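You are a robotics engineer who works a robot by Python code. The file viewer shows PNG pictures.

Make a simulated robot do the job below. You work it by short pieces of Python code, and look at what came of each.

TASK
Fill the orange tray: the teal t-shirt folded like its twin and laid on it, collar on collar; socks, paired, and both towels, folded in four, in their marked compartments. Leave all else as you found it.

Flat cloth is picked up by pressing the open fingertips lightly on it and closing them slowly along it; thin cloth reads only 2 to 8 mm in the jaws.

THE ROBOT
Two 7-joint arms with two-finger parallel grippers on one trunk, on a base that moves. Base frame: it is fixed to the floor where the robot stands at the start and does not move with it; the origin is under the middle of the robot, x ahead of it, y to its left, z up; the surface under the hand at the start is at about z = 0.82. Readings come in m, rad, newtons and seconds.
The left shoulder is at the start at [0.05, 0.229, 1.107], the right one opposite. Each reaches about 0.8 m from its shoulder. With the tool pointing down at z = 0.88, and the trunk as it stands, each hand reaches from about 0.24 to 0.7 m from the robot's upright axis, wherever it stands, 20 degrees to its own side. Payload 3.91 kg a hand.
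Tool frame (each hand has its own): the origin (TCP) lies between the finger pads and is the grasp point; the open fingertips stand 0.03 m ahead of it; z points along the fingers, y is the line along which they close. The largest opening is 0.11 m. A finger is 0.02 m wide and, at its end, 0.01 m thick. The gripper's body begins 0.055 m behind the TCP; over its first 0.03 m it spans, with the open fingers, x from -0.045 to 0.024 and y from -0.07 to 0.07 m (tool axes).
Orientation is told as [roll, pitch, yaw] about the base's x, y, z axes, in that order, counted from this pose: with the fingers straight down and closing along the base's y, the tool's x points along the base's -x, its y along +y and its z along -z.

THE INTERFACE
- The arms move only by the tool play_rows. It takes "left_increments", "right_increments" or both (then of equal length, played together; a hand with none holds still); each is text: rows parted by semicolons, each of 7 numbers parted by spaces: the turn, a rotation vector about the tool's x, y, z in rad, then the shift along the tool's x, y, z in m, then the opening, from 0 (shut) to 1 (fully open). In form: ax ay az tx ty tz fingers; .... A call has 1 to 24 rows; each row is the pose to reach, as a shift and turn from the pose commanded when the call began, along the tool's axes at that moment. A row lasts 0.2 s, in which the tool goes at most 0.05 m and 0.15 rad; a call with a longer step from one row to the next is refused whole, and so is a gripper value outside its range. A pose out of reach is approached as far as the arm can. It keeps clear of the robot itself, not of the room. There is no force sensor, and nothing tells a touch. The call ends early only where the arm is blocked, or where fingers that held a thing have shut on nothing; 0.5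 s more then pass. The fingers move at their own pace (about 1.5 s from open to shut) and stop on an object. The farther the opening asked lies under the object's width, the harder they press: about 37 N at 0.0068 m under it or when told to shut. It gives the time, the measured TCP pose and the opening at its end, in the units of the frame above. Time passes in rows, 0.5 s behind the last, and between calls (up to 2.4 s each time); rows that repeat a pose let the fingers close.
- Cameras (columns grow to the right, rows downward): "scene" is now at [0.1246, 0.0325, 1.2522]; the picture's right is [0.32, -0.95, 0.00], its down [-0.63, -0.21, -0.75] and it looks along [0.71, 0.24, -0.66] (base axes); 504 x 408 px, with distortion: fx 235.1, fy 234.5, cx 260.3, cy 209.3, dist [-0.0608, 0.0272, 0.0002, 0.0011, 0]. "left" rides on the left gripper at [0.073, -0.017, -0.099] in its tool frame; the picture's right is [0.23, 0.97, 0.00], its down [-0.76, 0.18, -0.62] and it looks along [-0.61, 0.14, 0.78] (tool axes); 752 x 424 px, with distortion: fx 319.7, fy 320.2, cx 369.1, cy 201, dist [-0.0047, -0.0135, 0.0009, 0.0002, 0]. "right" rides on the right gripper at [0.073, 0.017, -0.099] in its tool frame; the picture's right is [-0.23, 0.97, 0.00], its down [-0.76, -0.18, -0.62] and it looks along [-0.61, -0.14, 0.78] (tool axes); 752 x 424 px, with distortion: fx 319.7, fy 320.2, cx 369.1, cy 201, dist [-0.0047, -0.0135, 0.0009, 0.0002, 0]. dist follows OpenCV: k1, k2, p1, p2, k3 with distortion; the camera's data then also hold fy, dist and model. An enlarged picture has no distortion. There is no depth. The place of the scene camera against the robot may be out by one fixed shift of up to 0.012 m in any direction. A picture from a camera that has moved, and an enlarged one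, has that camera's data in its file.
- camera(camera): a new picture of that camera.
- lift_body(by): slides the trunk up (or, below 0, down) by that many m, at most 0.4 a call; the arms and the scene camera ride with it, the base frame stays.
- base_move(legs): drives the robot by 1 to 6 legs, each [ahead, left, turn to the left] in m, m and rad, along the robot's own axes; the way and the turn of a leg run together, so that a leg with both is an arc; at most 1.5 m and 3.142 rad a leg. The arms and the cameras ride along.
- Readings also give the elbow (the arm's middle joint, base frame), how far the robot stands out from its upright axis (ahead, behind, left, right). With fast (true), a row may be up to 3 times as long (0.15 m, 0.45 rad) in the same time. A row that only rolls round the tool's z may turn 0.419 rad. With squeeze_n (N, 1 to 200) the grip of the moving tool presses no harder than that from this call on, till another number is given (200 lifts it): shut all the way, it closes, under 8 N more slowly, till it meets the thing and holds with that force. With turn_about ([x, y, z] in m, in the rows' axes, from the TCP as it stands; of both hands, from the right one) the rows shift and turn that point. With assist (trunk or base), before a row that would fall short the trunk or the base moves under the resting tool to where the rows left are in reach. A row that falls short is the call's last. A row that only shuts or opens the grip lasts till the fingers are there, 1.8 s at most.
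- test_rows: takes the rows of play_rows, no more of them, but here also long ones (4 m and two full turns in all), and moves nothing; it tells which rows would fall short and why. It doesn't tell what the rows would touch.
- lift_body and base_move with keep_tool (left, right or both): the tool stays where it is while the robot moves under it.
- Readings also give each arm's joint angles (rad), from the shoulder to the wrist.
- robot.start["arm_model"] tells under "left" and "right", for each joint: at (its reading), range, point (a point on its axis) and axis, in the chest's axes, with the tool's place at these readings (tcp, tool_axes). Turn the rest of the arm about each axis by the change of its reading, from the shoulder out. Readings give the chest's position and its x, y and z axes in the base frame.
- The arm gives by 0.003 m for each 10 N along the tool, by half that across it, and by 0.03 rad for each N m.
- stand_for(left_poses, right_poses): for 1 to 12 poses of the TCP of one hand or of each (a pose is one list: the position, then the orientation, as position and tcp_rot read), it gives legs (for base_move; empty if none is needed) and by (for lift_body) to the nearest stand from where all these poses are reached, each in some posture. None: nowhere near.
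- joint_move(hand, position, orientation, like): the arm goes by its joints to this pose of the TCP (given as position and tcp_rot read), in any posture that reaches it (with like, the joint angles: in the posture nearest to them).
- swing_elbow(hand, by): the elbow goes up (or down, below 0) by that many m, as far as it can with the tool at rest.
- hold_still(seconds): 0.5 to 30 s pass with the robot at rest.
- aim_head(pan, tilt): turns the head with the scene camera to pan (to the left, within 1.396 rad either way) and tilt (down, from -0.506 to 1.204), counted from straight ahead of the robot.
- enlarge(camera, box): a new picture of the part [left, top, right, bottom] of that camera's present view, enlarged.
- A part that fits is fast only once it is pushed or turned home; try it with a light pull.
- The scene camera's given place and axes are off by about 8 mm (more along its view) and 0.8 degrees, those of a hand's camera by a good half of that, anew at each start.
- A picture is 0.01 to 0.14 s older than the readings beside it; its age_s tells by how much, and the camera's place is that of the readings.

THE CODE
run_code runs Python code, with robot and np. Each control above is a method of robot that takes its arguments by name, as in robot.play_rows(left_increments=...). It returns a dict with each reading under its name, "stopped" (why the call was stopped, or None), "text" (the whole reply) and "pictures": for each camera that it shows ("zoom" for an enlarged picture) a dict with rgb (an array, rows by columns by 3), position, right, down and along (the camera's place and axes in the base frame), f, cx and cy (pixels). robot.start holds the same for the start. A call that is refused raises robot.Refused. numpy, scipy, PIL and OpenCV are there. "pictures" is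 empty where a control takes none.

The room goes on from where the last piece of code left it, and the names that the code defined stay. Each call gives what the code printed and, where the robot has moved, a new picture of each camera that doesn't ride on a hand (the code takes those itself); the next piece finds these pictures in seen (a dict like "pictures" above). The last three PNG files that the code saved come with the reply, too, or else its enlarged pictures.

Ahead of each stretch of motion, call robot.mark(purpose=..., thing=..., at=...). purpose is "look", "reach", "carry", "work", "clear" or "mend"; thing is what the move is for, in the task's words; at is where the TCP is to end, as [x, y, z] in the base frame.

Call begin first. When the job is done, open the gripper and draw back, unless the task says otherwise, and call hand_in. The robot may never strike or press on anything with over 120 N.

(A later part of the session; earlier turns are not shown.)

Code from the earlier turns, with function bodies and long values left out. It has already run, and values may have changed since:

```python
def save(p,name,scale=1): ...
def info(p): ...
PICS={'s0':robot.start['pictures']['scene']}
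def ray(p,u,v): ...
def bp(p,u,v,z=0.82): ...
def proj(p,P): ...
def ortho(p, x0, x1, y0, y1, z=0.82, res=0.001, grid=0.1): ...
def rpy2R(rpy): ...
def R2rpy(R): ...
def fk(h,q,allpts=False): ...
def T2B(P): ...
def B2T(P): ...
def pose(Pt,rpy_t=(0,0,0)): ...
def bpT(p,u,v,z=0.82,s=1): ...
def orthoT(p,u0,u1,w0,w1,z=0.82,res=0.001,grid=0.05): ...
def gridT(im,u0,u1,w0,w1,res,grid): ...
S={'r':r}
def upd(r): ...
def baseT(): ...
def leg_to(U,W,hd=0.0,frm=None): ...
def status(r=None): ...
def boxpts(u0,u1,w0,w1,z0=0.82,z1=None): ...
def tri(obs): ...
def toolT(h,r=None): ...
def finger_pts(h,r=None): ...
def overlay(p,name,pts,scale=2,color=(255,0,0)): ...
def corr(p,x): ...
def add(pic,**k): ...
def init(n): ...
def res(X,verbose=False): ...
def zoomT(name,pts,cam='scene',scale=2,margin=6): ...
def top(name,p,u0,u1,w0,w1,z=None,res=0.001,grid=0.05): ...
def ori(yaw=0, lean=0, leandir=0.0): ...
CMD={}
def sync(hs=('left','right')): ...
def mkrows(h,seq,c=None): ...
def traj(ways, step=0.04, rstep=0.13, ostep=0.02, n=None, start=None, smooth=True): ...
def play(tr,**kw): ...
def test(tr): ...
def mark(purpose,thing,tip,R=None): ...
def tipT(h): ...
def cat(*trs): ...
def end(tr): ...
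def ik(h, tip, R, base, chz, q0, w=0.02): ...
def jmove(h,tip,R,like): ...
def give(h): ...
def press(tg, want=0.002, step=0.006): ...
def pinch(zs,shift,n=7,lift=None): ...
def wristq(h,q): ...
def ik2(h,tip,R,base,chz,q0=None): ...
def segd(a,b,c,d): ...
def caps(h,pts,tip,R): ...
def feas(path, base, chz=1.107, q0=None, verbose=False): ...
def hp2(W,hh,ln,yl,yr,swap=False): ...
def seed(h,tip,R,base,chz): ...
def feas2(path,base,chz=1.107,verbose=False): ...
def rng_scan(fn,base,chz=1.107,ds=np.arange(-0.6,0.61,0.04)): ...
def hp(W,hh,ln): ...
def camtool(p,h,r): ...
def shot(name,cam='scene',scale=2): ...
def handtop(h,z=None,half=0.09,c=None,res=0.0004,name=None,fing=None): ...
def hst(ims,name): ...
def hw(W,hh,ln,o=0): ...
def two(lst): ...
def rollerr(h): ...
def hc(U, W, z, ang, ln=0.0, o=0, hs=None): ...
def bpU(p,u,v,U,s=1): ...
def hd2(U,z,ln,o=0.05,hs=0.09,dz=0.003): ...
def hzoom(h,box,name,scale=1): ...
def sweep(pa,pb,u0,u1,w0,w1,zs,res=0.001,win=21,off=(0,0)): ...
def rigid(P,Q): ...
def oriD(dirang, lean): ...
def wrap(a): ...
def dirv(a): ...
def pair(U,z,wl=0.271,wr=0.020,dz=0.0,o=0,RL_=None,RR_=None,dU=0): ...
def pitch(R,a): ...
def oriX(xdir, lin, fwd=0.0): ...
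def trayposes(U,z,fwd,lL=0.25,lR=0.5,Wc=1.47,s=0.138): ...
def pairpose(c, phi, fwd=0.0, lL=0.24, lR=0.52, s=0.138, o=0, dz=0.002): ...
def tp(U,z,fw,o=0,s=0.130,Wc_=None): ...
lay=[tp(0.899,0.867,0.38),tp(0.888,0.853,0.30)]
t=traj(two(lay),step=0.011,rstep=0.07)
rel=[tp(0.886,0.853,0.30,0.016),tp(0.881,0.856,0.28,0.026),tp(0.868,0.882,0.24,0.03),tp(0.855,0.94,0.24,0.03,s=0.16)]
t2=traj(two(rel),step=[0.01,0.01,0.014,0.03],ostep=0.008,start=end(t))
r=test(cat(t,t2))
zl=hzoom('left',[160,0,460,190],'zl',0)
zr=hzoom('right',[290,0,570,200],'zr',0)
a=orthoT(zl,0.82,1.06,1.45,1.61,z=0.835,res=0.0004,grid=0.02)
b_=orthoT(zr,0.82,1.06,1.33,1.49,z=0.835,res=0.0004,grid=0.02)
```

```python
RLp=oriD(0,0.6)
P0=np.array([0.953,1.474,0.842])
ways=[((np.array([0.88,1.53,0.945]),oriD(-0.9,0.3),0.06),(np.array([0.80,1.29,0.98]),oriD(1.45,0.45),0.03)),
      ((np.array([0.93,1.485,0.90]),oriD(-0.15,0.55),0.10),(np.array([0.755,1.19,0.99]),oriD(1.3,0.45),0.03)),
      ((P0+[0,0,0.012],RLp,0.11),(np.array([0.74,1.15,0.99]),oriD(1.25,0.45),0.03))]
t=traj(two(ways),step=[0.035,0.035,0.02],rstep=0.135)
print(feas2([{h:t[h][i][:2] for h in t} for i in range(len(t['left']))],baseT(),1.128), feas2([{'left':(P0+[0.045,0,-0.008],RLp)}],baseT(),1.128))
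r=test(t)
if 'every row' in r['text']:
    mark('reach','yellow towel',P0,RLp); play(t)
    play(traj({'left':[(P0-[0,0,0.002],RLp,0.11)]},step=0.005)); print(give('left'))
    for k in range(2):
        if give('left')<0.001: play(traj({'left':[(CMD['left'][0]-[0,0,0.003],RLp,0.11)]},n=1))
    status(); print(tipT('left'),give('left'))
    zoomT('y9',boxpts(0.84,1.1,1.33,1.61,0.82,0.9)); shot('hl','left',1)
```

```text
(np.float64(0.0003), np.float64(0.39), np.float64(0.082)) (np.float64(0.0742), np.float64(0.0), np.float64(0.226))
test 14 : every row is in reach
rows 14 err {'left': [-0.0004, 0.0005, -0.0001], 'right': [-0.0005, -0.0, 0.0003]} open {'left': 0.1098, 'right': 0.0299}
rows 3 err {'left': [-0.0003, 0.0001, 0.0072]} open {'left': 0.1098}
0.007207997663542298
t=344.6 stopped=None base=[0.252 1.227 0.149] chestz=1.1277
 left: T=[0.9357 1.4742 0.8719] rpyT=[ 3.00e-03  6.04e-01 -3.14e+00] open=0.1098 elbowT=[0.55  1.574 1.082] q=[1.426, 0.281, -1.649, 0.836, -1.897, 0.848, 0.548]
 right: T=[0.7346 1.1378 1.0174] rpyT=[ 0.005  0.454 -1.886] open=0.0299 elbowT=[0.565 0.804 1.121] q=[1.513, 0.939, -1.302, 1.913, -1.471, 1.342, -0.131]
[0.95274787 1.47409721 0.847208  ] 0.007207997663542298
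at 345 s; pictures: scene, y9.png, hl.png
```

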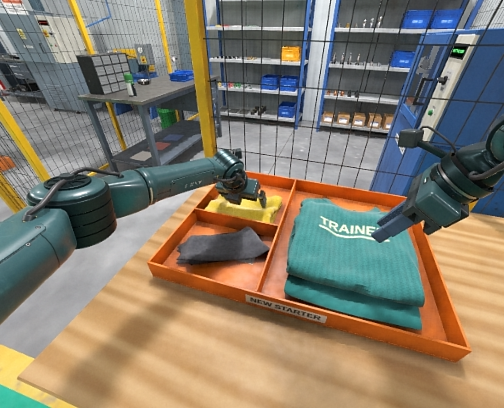

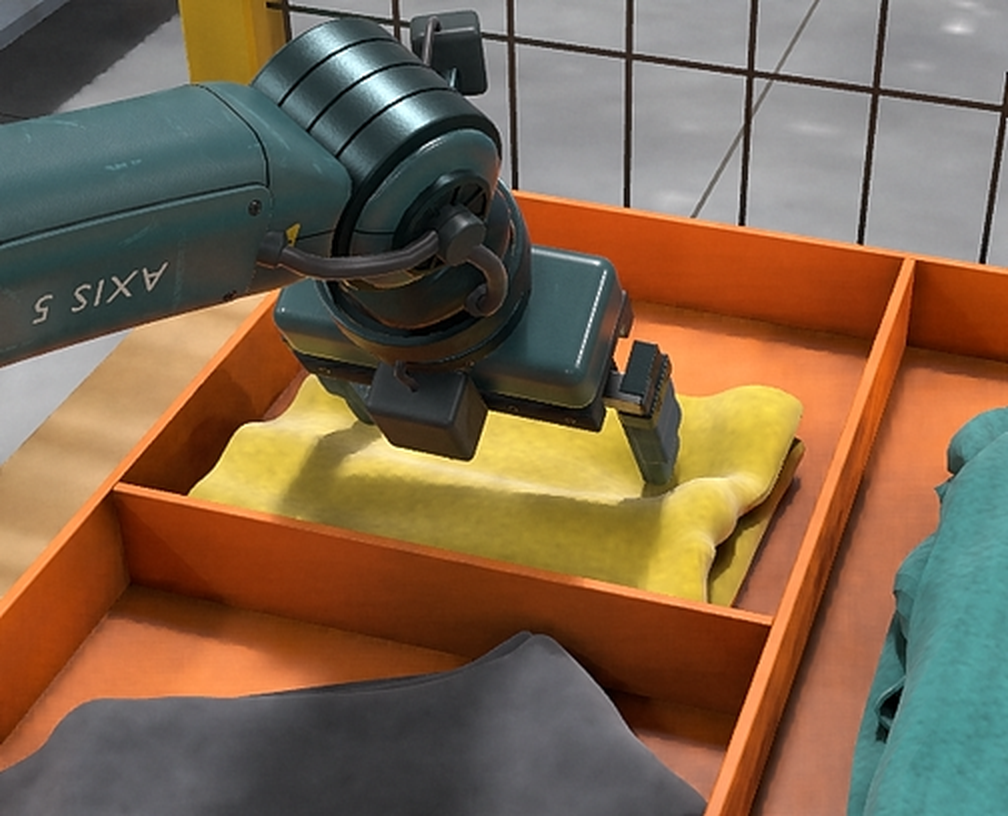

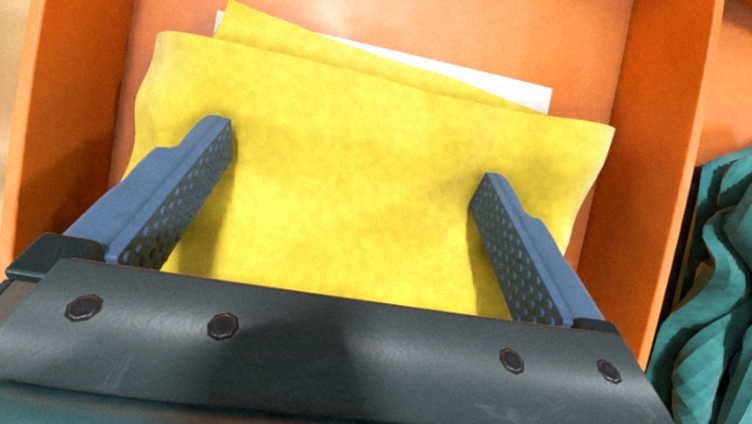

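```python
t=traj({'left':[(np.array([0.953,1.474,0.8452]),RLp,0.11),(np.array([0.975,1.473,0.846]),oriD(0,0.69),0.11)]},step=[0.01,0.008],rstep=0.04)
r=test(t)
if 'every row' in r['text']:
    mark('work','yellow towel',[0.995,1.473,0.847],oriD(0,0.76)); play(t); print(tipT('left'),give('left'))
    zoomT('y9',boxpts(0.84,1.1,1.33,1.61,0.82,0.9)); shot('hl','left',1)
```

```text
test 4 : every row is in reach
rows 4 err {'left': [-0.0013, 0.0003, 0.004]} open {'left': 0.1098}
[0.97372191 1.47331205 0.84998177] 0.0039817734675902106
at 346 s; pictures: scene, y9.png, hl.png
```

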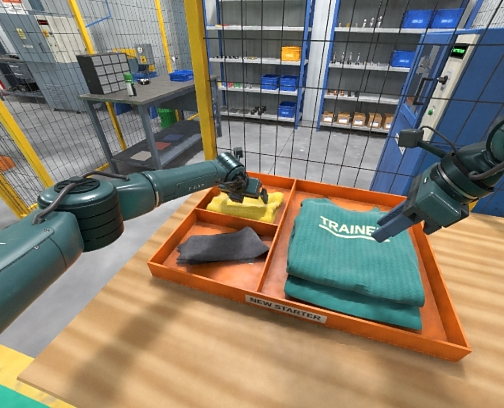

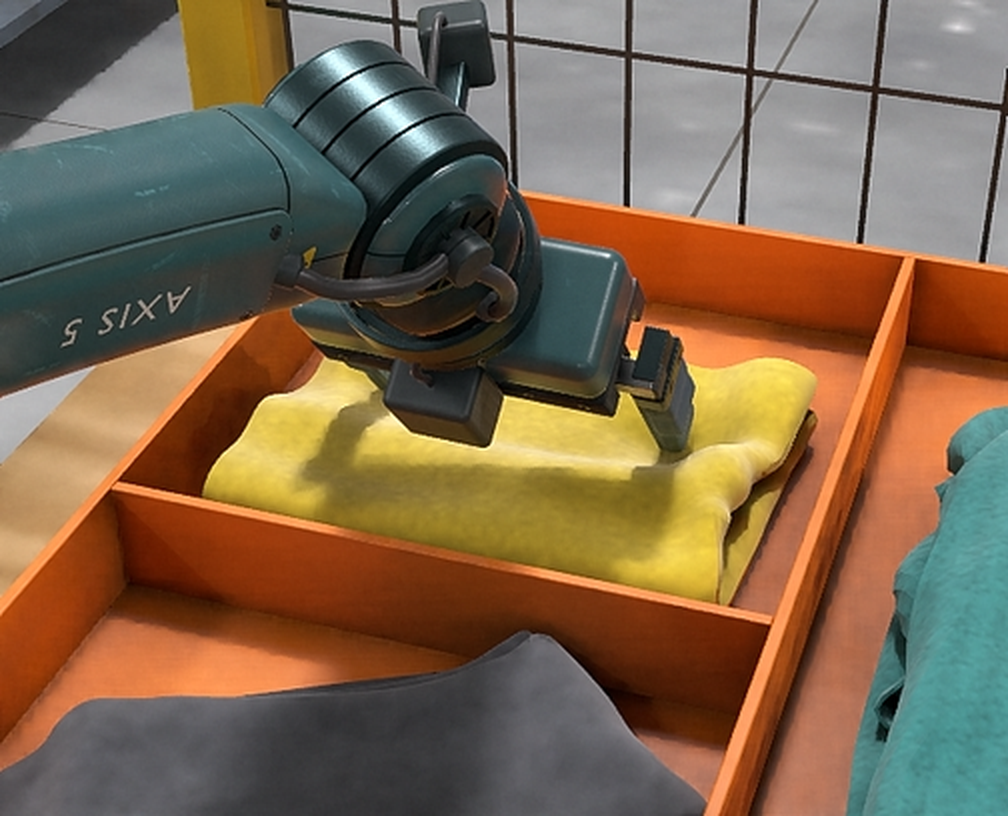

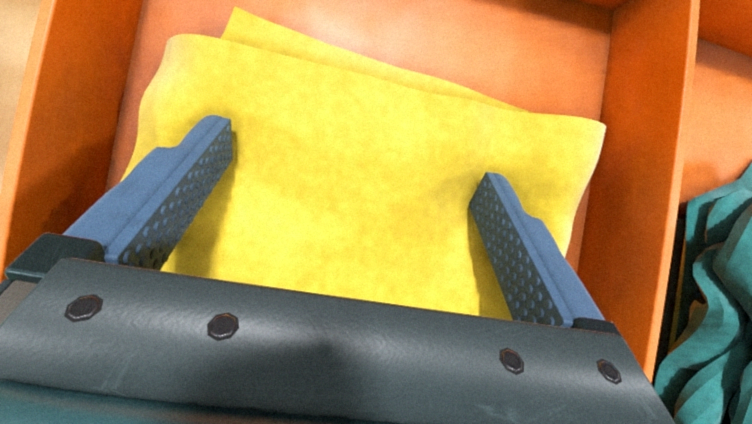

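```python
t=traj({'left':[(np.array([0.998,1.471,0.8485]),oriD(0,0.77),0.11)]},step=0.008,rstep=0.04)
back=[(np.array([0.992,1.471,0.87]),oriD(0,0.75),0.11),(np.array([0.94,1.48,0.93]),oriD(-0.1,0.6),0.08),(np.array([0.86,1.50,0.975]),oriD(-0.4,0.5),0.05)]
t2=traj({'left':back},step=[0.015,0.035,0.04],start=end(t))
r=test(cat(t,t2))
if 'every row' in r['text']:
    play(t); mark('clear','yellow towel',*back[-1][:2]); play(t2); status()
    zoomT('y9',boxpts(0.84,1.1,1.33,1.61,0.82,0.9)); shot('hl','left',1)
    top('a',PICS['hl'],0.82,1.11,1.33,1.62,z=0.838,res=0.0005,grid=0.02)
```

```text
test 10 : every row is in reach
rows 3 err {'left': [-0.0009, -0.0004, 0.0029]} open {'left': 0.1098}
rows 7 err {'left': [-0.0003, 0.0001, 0.0006]} open {'left': 0.05}
t=348.8 stopped=None base=[0.252 1.227 0.149] chestz=1.1273
 left: T=[0.8464 1.5058 1.0019] rpyT=[-2.000e-03  5.040e-01  2.736e+00] open=0.05 elbowT=[0.493 1.673 1.141] q=[1.62, 0.656, -1.517, 1.326, -1.618, 1.159, 0.127]
 right: T=[0.7356 1.1379 1.017 ] rpyT=[ 0.002  0.452 -1.887] open=0.0299 elbowT=[0.565 0.804 1.121] q=[1.513, 0.939, -1.302, 1.911, -1.471, 1.344, -0.131]
at 349 s; pictures: scene, y9.png, hl.png, a.png
```

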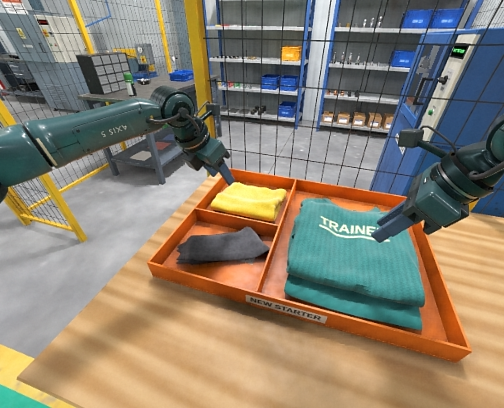

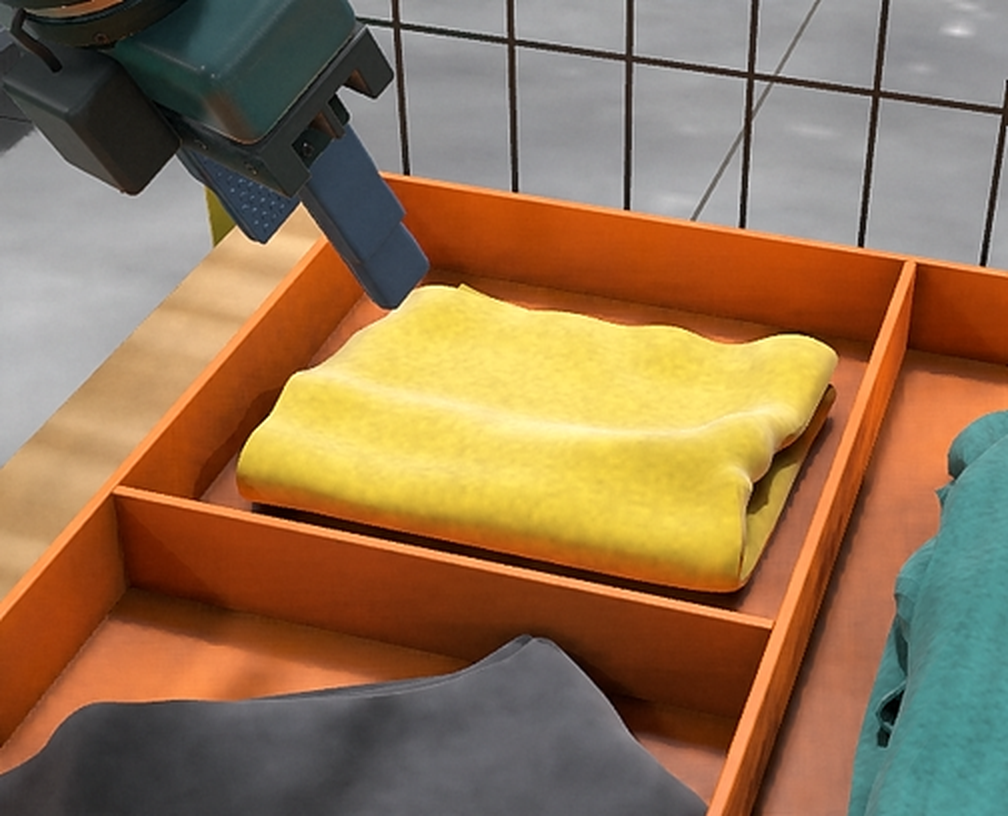

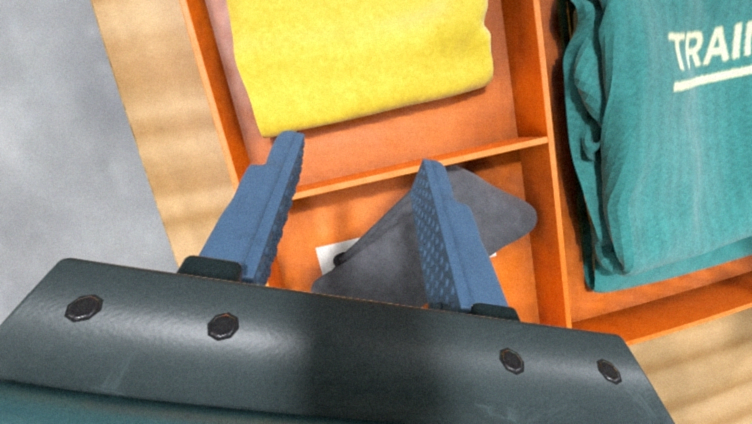

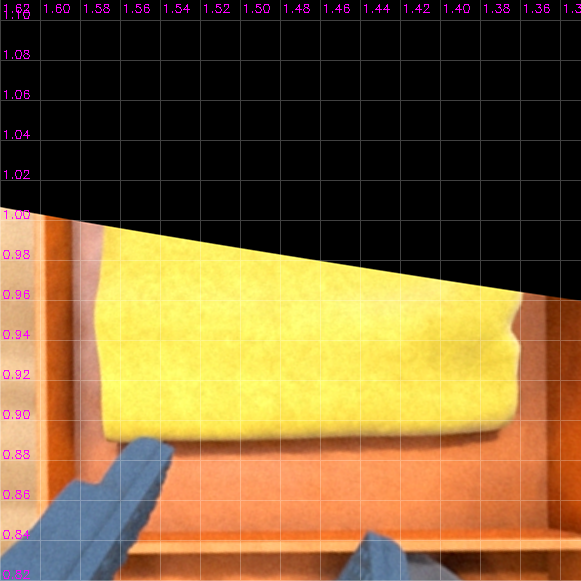

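```python
mark('reach','white towel',[0.92,-0.11,0.83])
l1=leg_to(0.232,0.80,0.02); l2=leg_to(0.243,0.03,0.0,frm=[0.232,0.80,0.02])
upd(robot.aim_head(pan=-0.2,tilt=0.62))
r=upd(robot.base_move(legs=[l1,l2])); sync(); print(r['stopped']); status()
shot('s106','scene',2); zoomT('w1',boxpts(0.88,1.08,-0.32,-0.07,0.817,0.91)); shot('hl','left',1)
```

```text
None
t=360.8 stopped=None base=[0.244 0.034 0.007] chestz=1.1274
 left: T=[0.873  0.2165 1.0016] rpyT=[-1.000e-03  5.030e-01  2.591e+00] open=0.05 elbowT=[0.548 0.434 1.141] q=[1.618, 0.656, -1.517, 1.326, -1.616, 1.161, 0.129]
 right: T=[ 0.7097 -0.1314  1.0171] rpyT=[ 2.000e-03  4.520e-01 -2.034e+00] open=0.0299 elbowT=[ 0.492 -0.436  1.121] q=[1.513, 0.939, -1.302, 1.911, -1.471, 1.344, -0.131]
at 361 s; pictures: scene, s106.png, w1.png, hl.png
```

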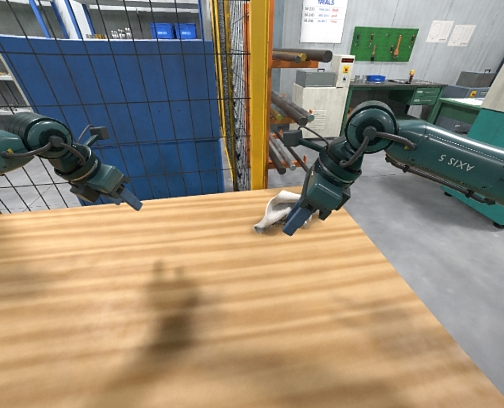

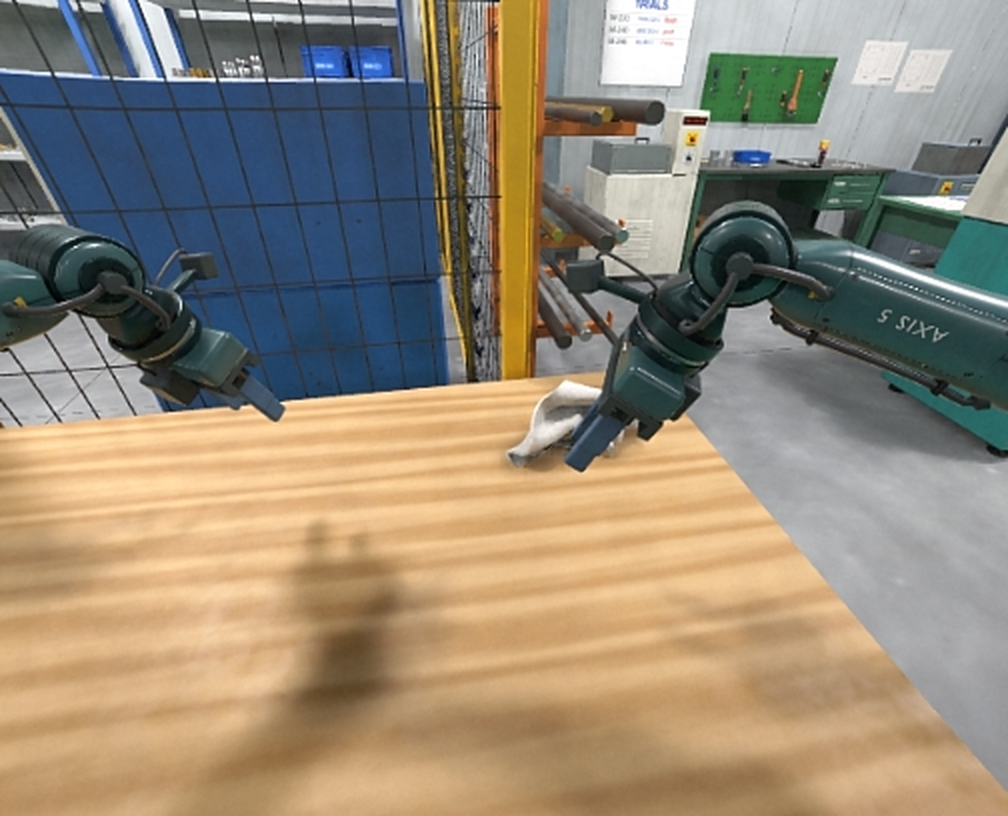

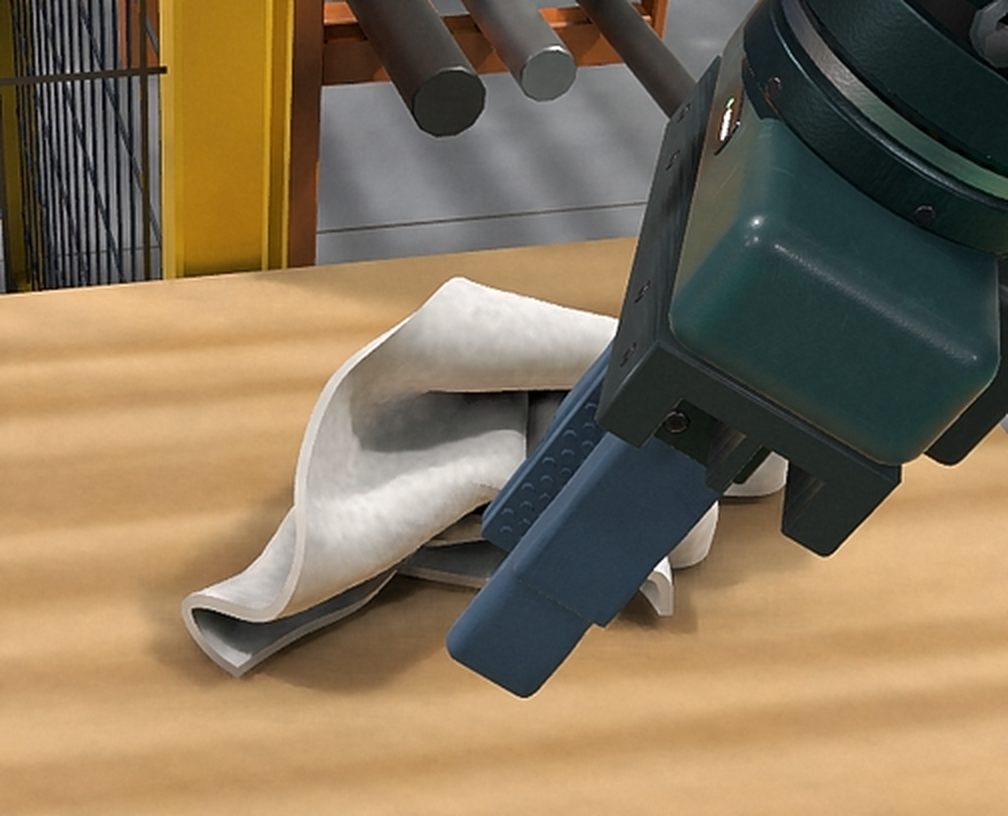

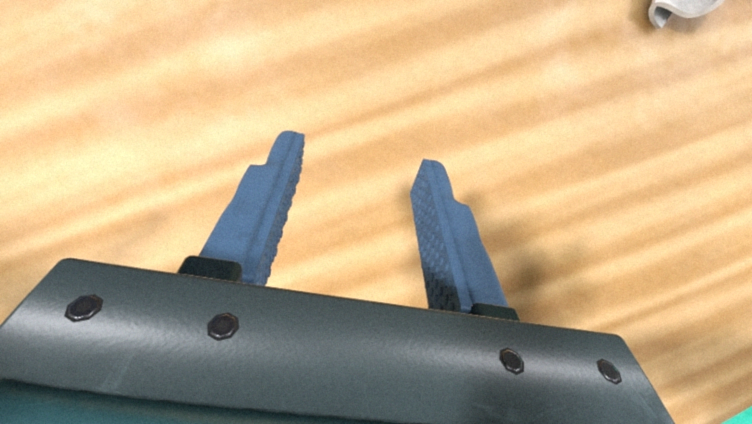

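```python
zw=PICS['zw']; z22=PICS['z22']; w1=PICS['w1']
for nm,(u,v,z) in dict(W1=(286,188,0.82),ridge0=(415,120,0.84),ridge1=(480,160,0.84),ridge2=(545,195,0.84),trough=(355,260,0.835),e2=(350,232,0.822),W2=(342,635,0.82),W2r=(395,652,0.84),W2r2=(470,635,0.84),e=(400,520,0.83),e3=(445,400,0.825)).items(): print(nm,bpT(zw,u,v,z,2).round(3))
for nm,(u,v,z) in dict(W1=(240,673,0.82),ridge0=(190,600,0.84),ridge1=(245,572,0.84),trough=(272,617,0.835),e2=(350,610,0.822),e2b=(393,575,0.825),W2=(670,612,0.82),W2r=(662,575,0.84)).items(): print('w1',nm,bpT(w1,u,v,z,2).round(3))
hl=PICS['hl']; z=hzoom('left',[632,0,752,68],'zl',1.3)
```

```text
W1 [ 0.904 -0.109  0.82 ]
ridge0 [ 0.921 -0.089  0.84 ]
ridge1 [ 0.935 -0.107  0.84 ]
ridge2 [ 0.95  -0.125  0.84 ]
trough [ 0.909 -0.124  0.835]
e2 [ 0.916 -0.127  0.822]
W2 [ 0.907 -0.262  0.82 ]
W2r [ 0.908 -0.252  0.84 ]
W2r2 [ 0.928 -0.257  0.84 ]
e [ 0.918 -0.218  0.83 ]
e3 [ 0.934 -0.189  0.825]
w1 W1 [ 0.894 -0.099  0.82 ]
w1 ridge0 [ 0.909 -0.086  0.84 ]
w1 ridge1 [ 0.919 -0.106  0.84 ]
w1 trough [ 0.901 -0.111  0.835]
w1 e2 [ 0.915 -0.141  0.822]
w1 e2b [ 0.927 -0.158  0.825]
w1 W2 [ 0.897 -0.246  0.82 ]
w1 W2r [ 0.893 -0.239  0.84 ]
at 361 s; pictures: zl.png
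```

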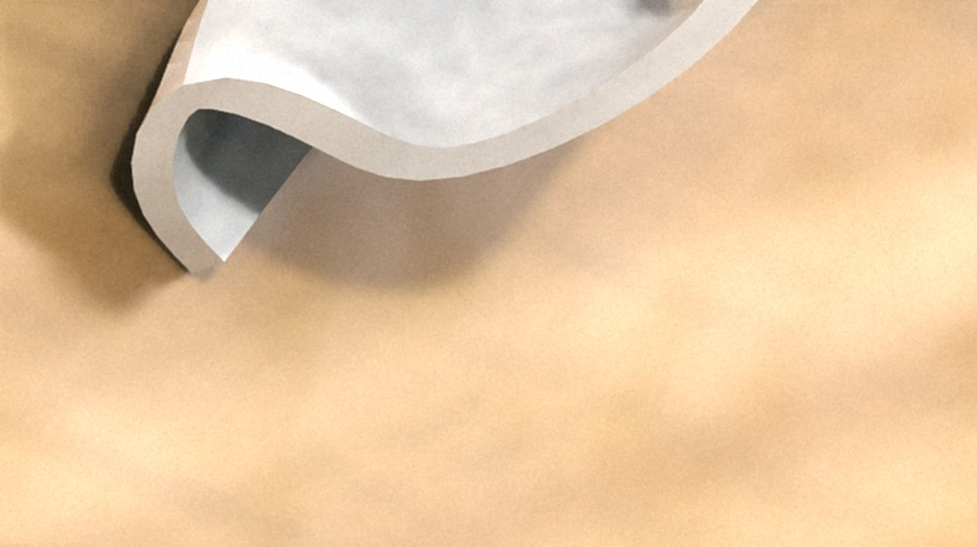

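```python
b=baseT()
for chz in (1.127,1.06):
  for a,l in ((-0.98,0.6),(-0.98,0.7),(-0.98,0.8),(-0.8,0.6),(-0.8,0.7)):
    print(chz,a,l,feas2([{'left':([0.925,-0.118,0.828],oriD(a,l))}],b,chz))
  for a,l in ((0,0.3),(0,0.5),(1.2,0.5),(1.2,0.7),(0.6,0.5)):
    print(chz,'R',a,l,feas2([{'right':([0.92,-0.24,0.828],oriD(a,l))}],b,chz))
```

```text
1.127 -0.98 0.6 (np.float64(0.1485), np.float64(0.0), np.float64(0.154))
1.127 -0.98 0.7 (np.float64(0.1261), np.float64(0.0), np.float64(0.154))
1.127 -0.98 0.8 (np.float64(0.0782), np.float64(0.0), np.float64(0.164))
1.127 -0.8 0.6 (np.float64(0.1103), np.float64(0.0), np.float64(0.154))
1.127 -0.8 0.7 (np.float64(0.0762), np.float64(0.0), np.float64(0.155))
1.127 R 0 0.3 (np.float64(0.0), np.float64(0.53), np.float64(0.309))
1.127 R 0 0.5 (np.float64(0.0), np.float64(0.81), np.float64(0.325))
1.127 R 1.2 0.5 (np.float64(0.0463), np.float64(0.0), np.float64(0.289))
1.127 R 1.2 0.7 (np.float64(0.0558), np.float64(0.0), np.float64(0.294))
1.127 R 0.6 0.5 (np.float64(0.0), np.float64(0.62), np.float64(0.326))
1.06 -0.98 0.6 (np.float64(0.1219), np.float64(0.0), np.float64(0.158))
1.06 -0.98 0.7 (np.float64(0.0738), np.float64(0.0), np.float64(0.166))
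1.06 -0.98 0.8 (np.float64(0.0), np.float64(0.07), np.float64(0.189))
1.06 -0.8 0.6 (np.float64(0.0819), np.float64(0.0), np.float64(0.158))
1.06 -0.8 0.7 (np.float64(0.0001), np.float64(0.04), np.float64(0.177))
1.06 R 0 0.3 (np.float64(0.0), np.float64(0.59), np.float64(0.316))
1.06 R 0 0.5 (np.float64(0.0), np.float64(0.87), np.float64(0.33))
1.06 R 1.2 0.5 (np.float64(0.0), np.float64(0.06), np.float64(0.303))
1.06 R 1.2 0.7 (np.float64(0.0), np.float64(0.1), np.float64(0.311))
1.06 R 0.6 0.5 (np.float64(0.0), np.float64(0.69), np.float64(0.332))
at 361 s; pictures: none, as the robot has not moved
```

```python
aL=-0.9; RL=oriD(aL,0.8); RR=oriD(0.35,0.45)
gL=np.array([0.923,-0.118,0.829]); gR=np.array([0.915,-0.245,0.828])
mark('reach','white towel',gL,RL)
upd(robot.lift_body(by=-0.08)); sync()
preL=gL-0.05*RL[:,2]+[0,0,0.025]; preR=np.array([0.86,-0.275,0.905])
ways=[((np.array([0.885,0.05,0.90]),oriD(-0.75,0.68),0.045),(np.array([0.79,-0.21,0.915]),oriD(0.7,0.45),0.035)),((preL,RL,0.042),(preR,RR,0.04))]
t=traj(two(ways))
print(feas2([{h:t[h][i][:2] for h in t} for i in range(len(t['left']))],baseT(),1.047),feas2([{'left':(gL,RL)}],baseT(),1.047))
r=test(t)
if 'every row' in r['text']:
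    play(t); status()
    shot('hl','left',1); shot('hr','right',1); zoomT('w2',boxpts(0.86,1.08,-0.34,-0.05,0.817,0.92))
```

```text
(np.float64(0.0001), np.float64(0.44), np.float64(0.133)) (np.float64(0.0), np.float64(0.23), np.float64(0.201))
test 8 : every row is in reach
rows 8 err {'left': [0.0005, -0.0003, -0.0013], 'right': [0.0008, -0.0007, -0.0015]} open {'left': 0.041, 'right': 0.0389}
t=364.6 stopped=None base=[0.244 0.034 0.007] chestz=1.0483
 left: T=[ 0.8878 -0.0733  0.9084] rpyT=[-0.     0.801  2.242] open=0.041 elbowT=[0.601 0.256 1.027] q=[1.494, 0.047, -1.445, 0.958, -1.703, 0.824, 0.0]
 right: T=[ 0.8485 -0.2803  0.9305] rpyT=[ 0.     0.454 -2.791] open=0.0389 elbowT=[ 0.501 -0.428  1.043] q=[1.522, 0.902, -1.321, 1.395, -1.7, 1.323, 0.138]
at 365 s; pictures: scene, hl.png, hr.png, w2.png
```

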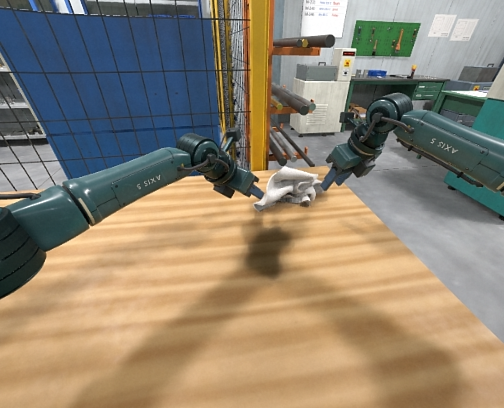

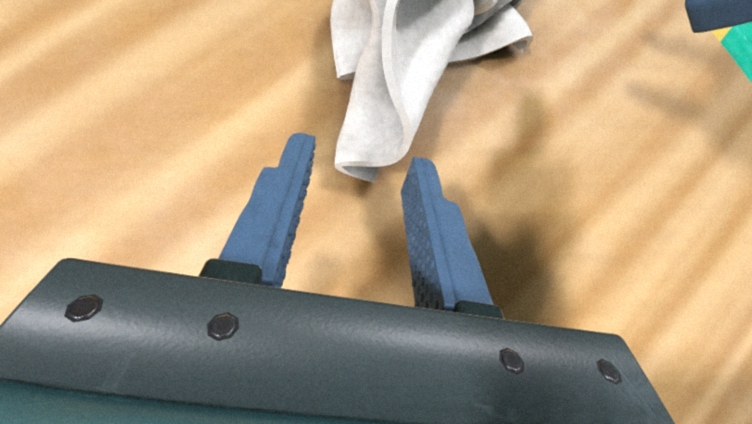

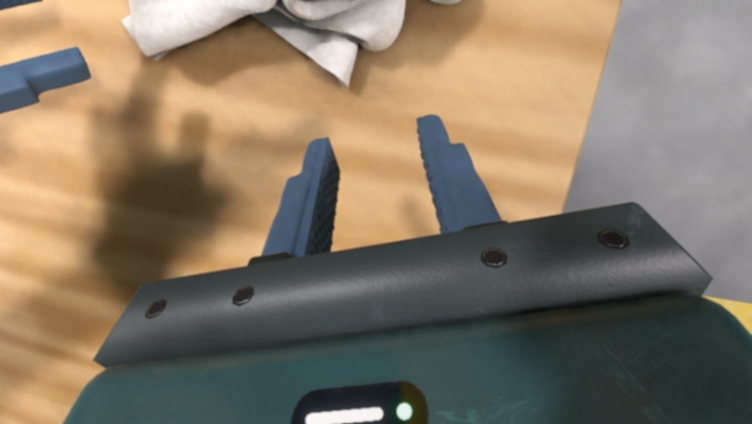

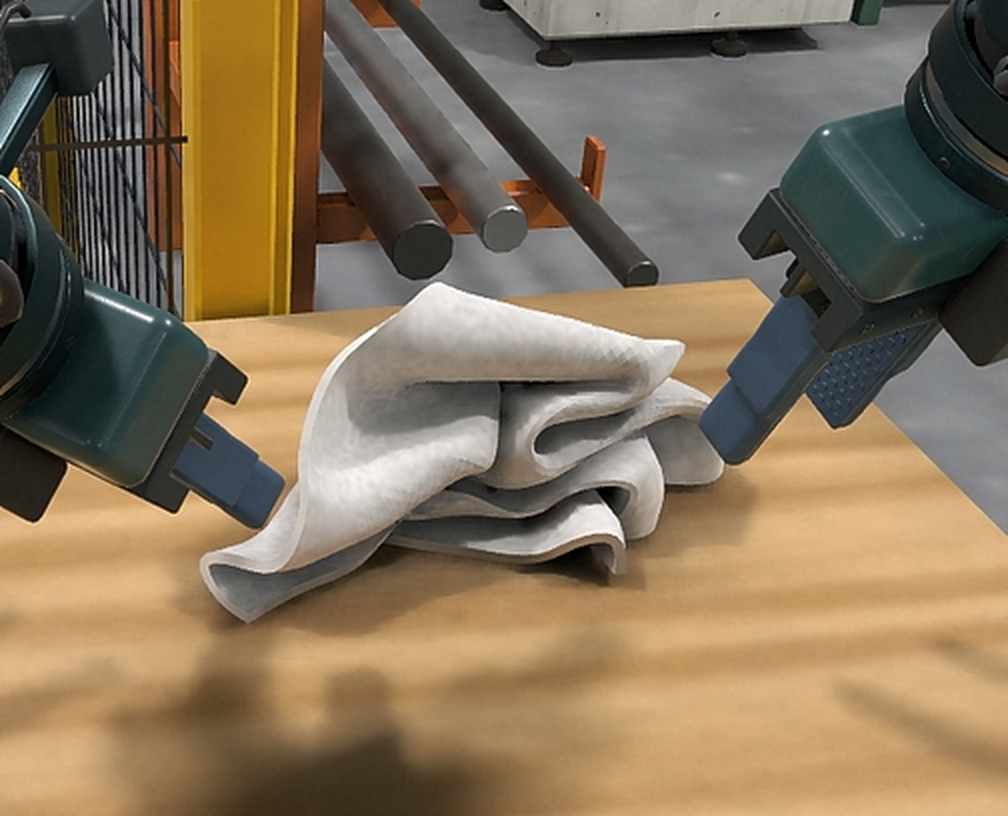

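```python
zl=hzoom('left',[290,0,560,200],'zl',1.6); zr=hzoom('right',[110,0,420,100],'zr',1.6)
zoomT('w3',boxpts(0.89,0.97,-0.26,-0.09,0.817,0.86))
```

```text
at 365 s; pictures: zl.png, zr.png, w3.png
```

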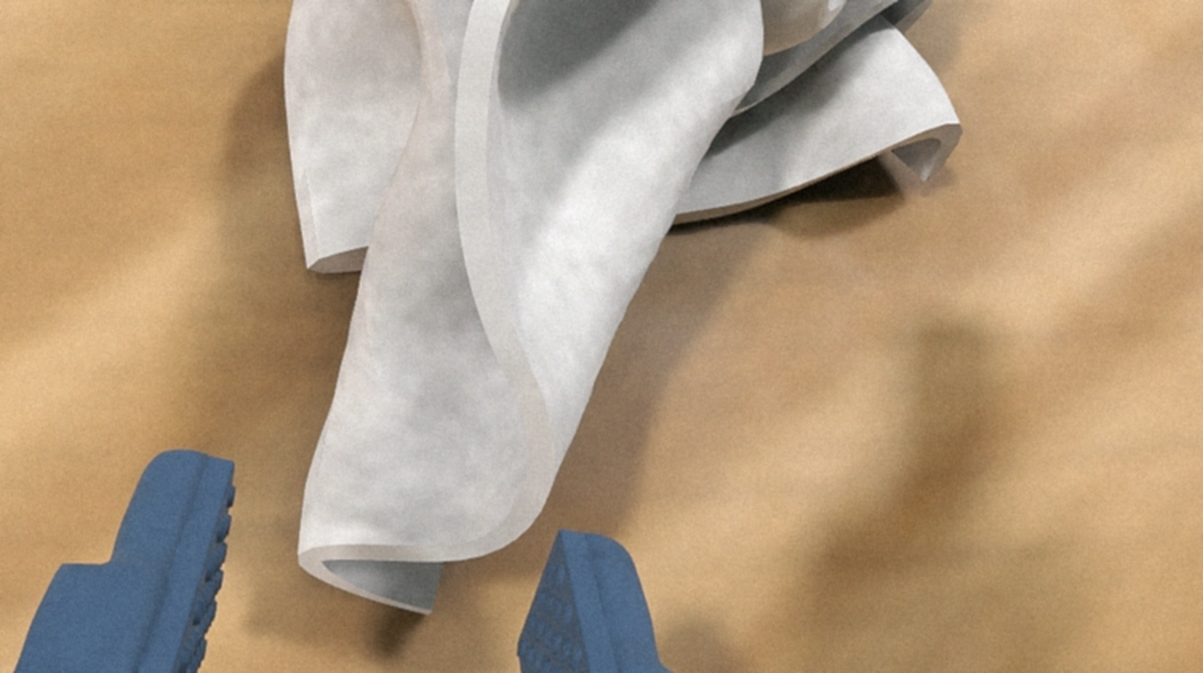

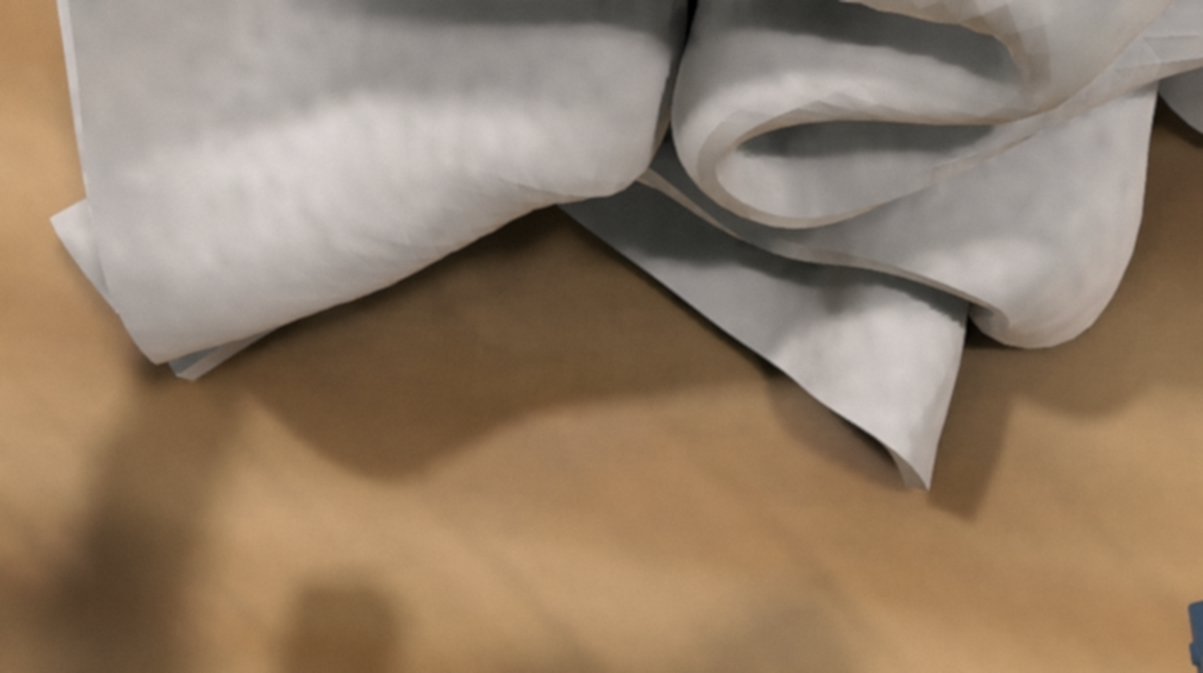

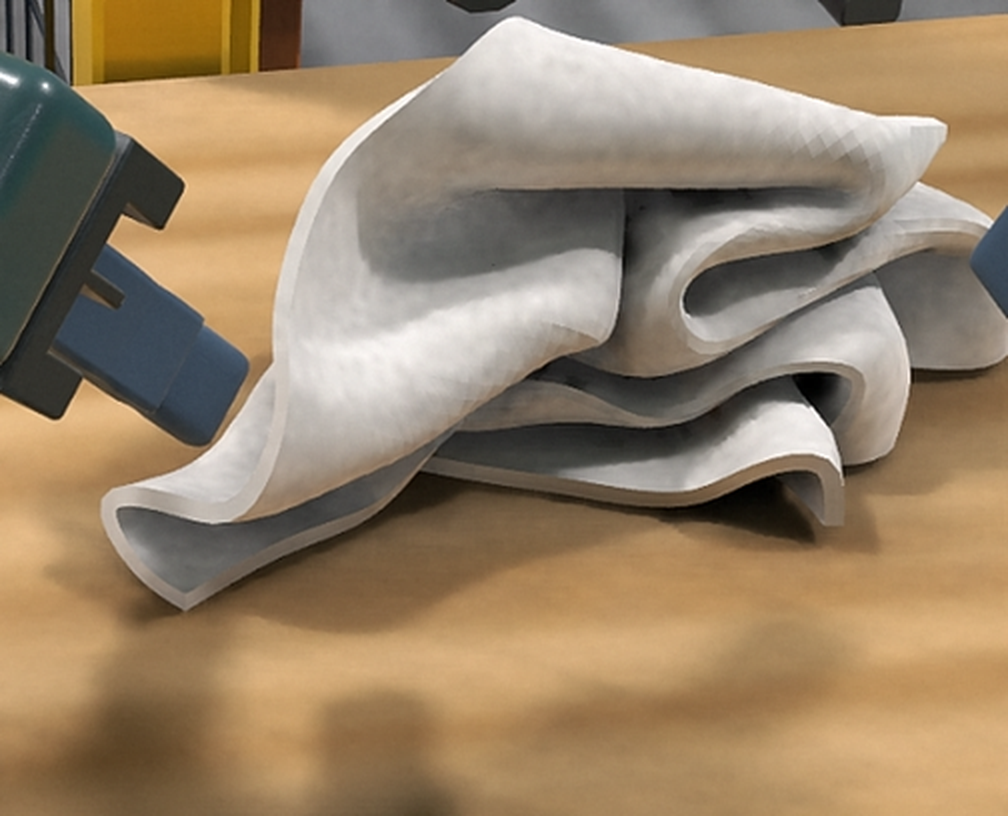

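```python
w3=PICS['w3']
P={}
for nm,(a,b_,c) in dict(W1=((430,612),(187,606),(190,378)),apex=((300,555),(108,495),(53,220)),trough=((500,548),(240,521),(160,360)),W2=((926,180),(832,524),(912,484)),W2ridge=((960,128),(830,457),(928,488))).items():
    P[nm]=tri([(zl,*a,1.6),(w3,*b_,2),(zr,*c,1.6)]); print(nm,P[nm], tri([(zl,*a,1.6),(zr,*c,1.6)])[0])
print('ridge line',bpT(zl,320,430,0.842,1.6).round(3),bpT(zl,362,280,0.845,1.6).round(3))
print('wall edge',bpT(zl,530,400,0.85,1.6).round(3),bpT(zl,475,250,0.87,1.6).round(3))
print('W2 near edge',bpT(zr,770,360,0.826,1.6).round(3),bpT(zr,560,207,0.823,1.6).round(3),'ridge',bpT(zr,968,310,0.84,1.6).round(3),'layer2',bpT(zr,800,258,0.842,1.6).round(3))
```

```text
W1 (array([ 0.8933, -0.1017,  0.8216]), array([0.0043, 0.0038, 0.0012])) [ 0.8933 -0.1047  0.8272]
apex (array([ 0.9156, -0.0879,  0.8361]), array([0.0034, 0.0028, 0.0011])) [ 0.9152 -0.0904  0.8403]
trough (array([ 0.8933, -0.1131,  0.8427]), array([0.0049, 0.0045, 0.0013])) [ 0.8934 -0.1163  0.8484]
W2 (array([ 0.8916, -0.2437,  0.8291]), array([0.006 , 0.0056, 0.0013])) [ 0.8921 -0.244   0.8369]
W2ridge (array([ 0.8937, -0.2455,  0.8425]), array([0.0056, 0.0064, 0.0037])) [ 0.8932 -0.2485  0.8462]
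ridge line [ 0.931 -0.108  0.842] [ 0.946 -0.131  0.845]
wall edge [ 0.91  -0.138  0.85 ] [ 0.931 -0.138  0.87 ]
W2 near edge [ 0.91  -0.214  0.826] [ 0.931 -0.172  0.823] ridge [ 0.919 -0.25   0.84 ] layer2 [ 0.923 -0.222  0.842]
at 365 s; pictures: none, as the robot has not moved
```

```python
A0=bpT(zl,300,555,0.841,1.6); A1=bpT(zl,312,470,0.842,1.6); print(A0.round(4),A1.round(4),bpT(zl,430,612,0.827,1.6).round(4),bpT(zl,500,548,0.847,1.6).round(4))
aL=-0.9; dL=dirv(aL); nL=dirv(aL+np.pi/2); RL=oriD(aL,0.8)
gL=A0+0.026*dL-0.007*nL; gL[2]=0.838; print(gL)
t=traj({'left':[(gL-0.012*dL+[0,0,0.028],RL,0.032),(gL+[0,0,0.008],RL,0.031),(gL,RL,0.031)]},step=[0.02,0.012,0.005])
r=test(t)
if 'every row' in r['text']:
    play(t); print(tipT('left'),give('left'))
    hzoom('left',[250,40,500,220],'zl',1.5); zoomT('w3',boxpts(0.87,0.97,-0.22,-0.05,0.817,0.87))
```

```text
[ 0.9161 -0.0903  0.841 ] [ 0.9262 -0.1019  0.842 ] [ 0.8937 -0.1047  0.827 ] [ 0.8937 -0.1168  0.847 ]
[ 0.92682572 -0.11500998  0.838     ]
test 6 : every row is in reach
rows 6 err {'left': [0.0006, 0.0001, 0.0015]} open {'left': 0.032}
[ 0.92740237 -0.11488277  0.83946397] 0.0014639652195328479
at 366 s; pictures: scene, zl.png, w3.png
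```

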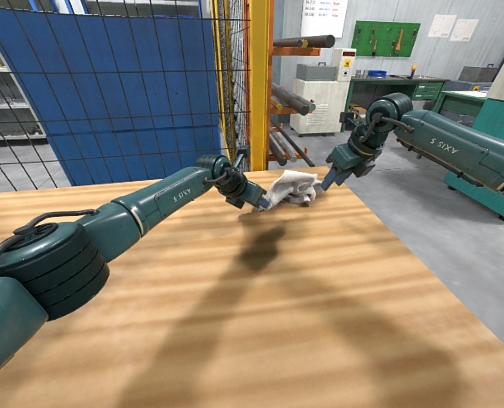

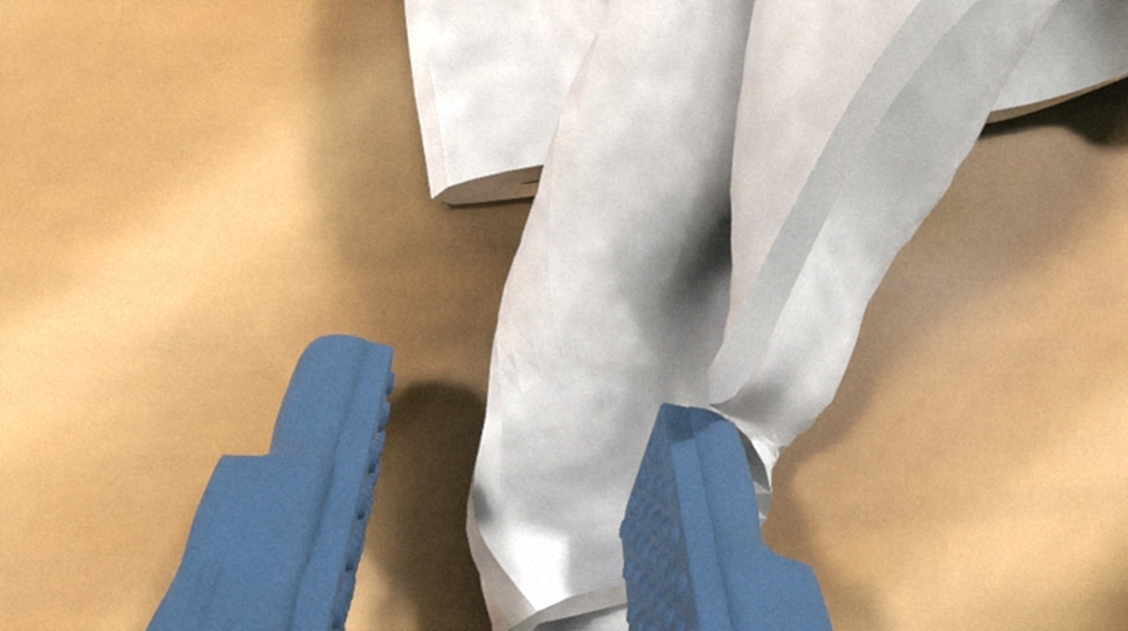

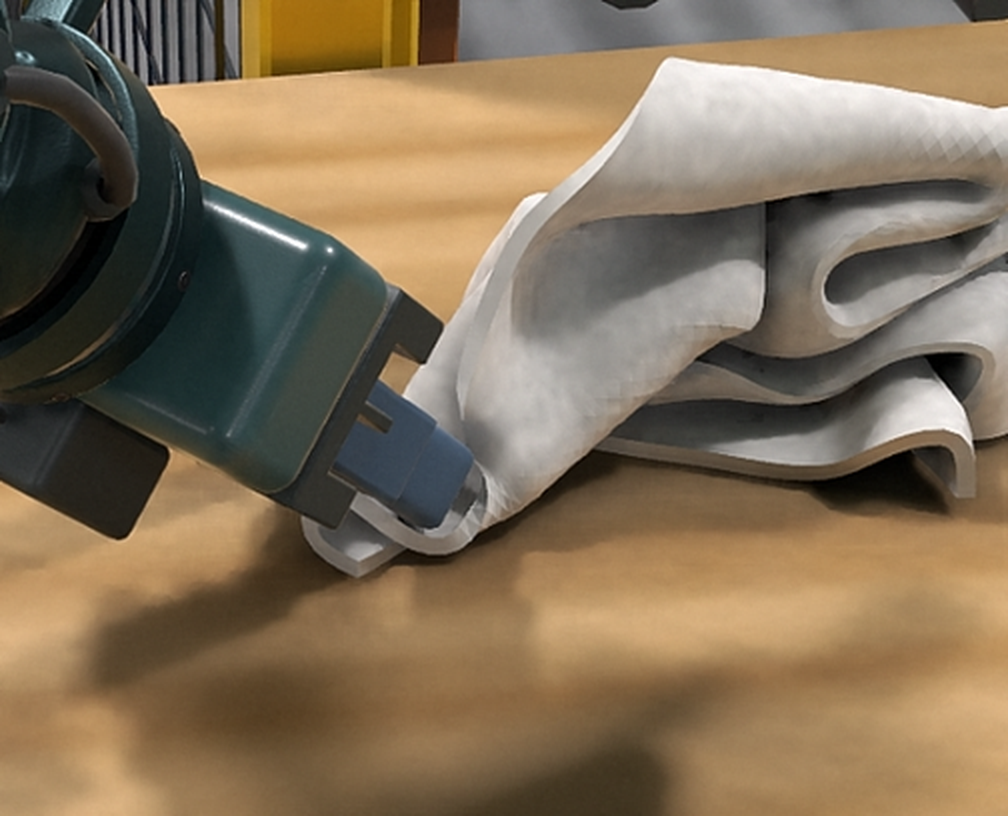

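```python
mark('work','white towel',[0.875,-0.04,0.93],RL)
pinch({'left':0.8378},{'left':-0.011*nL[:2]},n=5,lift={'left':[-0.008,0.008,0.025]})
t=traj({'left':[(np.array([0.875,-0.04,0.93]),oriD(-1.1,0.75),0)]},step=0.025)
if S['r']['left_opening']>0.002: play(t)
status()
zoomT('w4',boxpts(0.85,1.08,-0.32,0.0,0.817,0.95)); shot('hl','left',1); shot('hr','right',1)
```

```text
rows 11 err {'left': [0.0004, -0.0001, -0.0008]} open {'left': 0.004}
rows 5 err {'left': [0.0, 0.0003, -0.0015]} open {'left': 0.004}
t=370.5 stopped=None base=[0.244 0.034 0.007] chestz=1.0483
 left: T=[ 0.8657 -0.0215  0.9505] rpyT=[-0.     0.75   2.043] open=0.004 elbowT=[0.598 0.305 1.041] q=[1.532, 0.206, -1.347, 1.084, -1.517, 1.014, -0.278]
 right: T=[ 0.848  -0.2799  0.9307] rpyT=[ 0.     0.454 -2.79 ] open=0.0389 elbowT=[ 0.501 -0.428  1.043] q=[1.522, 0.902, -1.321, 1.396, -1.7, 1.323, 0.138]
at 371 s; pictures: scene, w4.png, hl.png, hr.png
```

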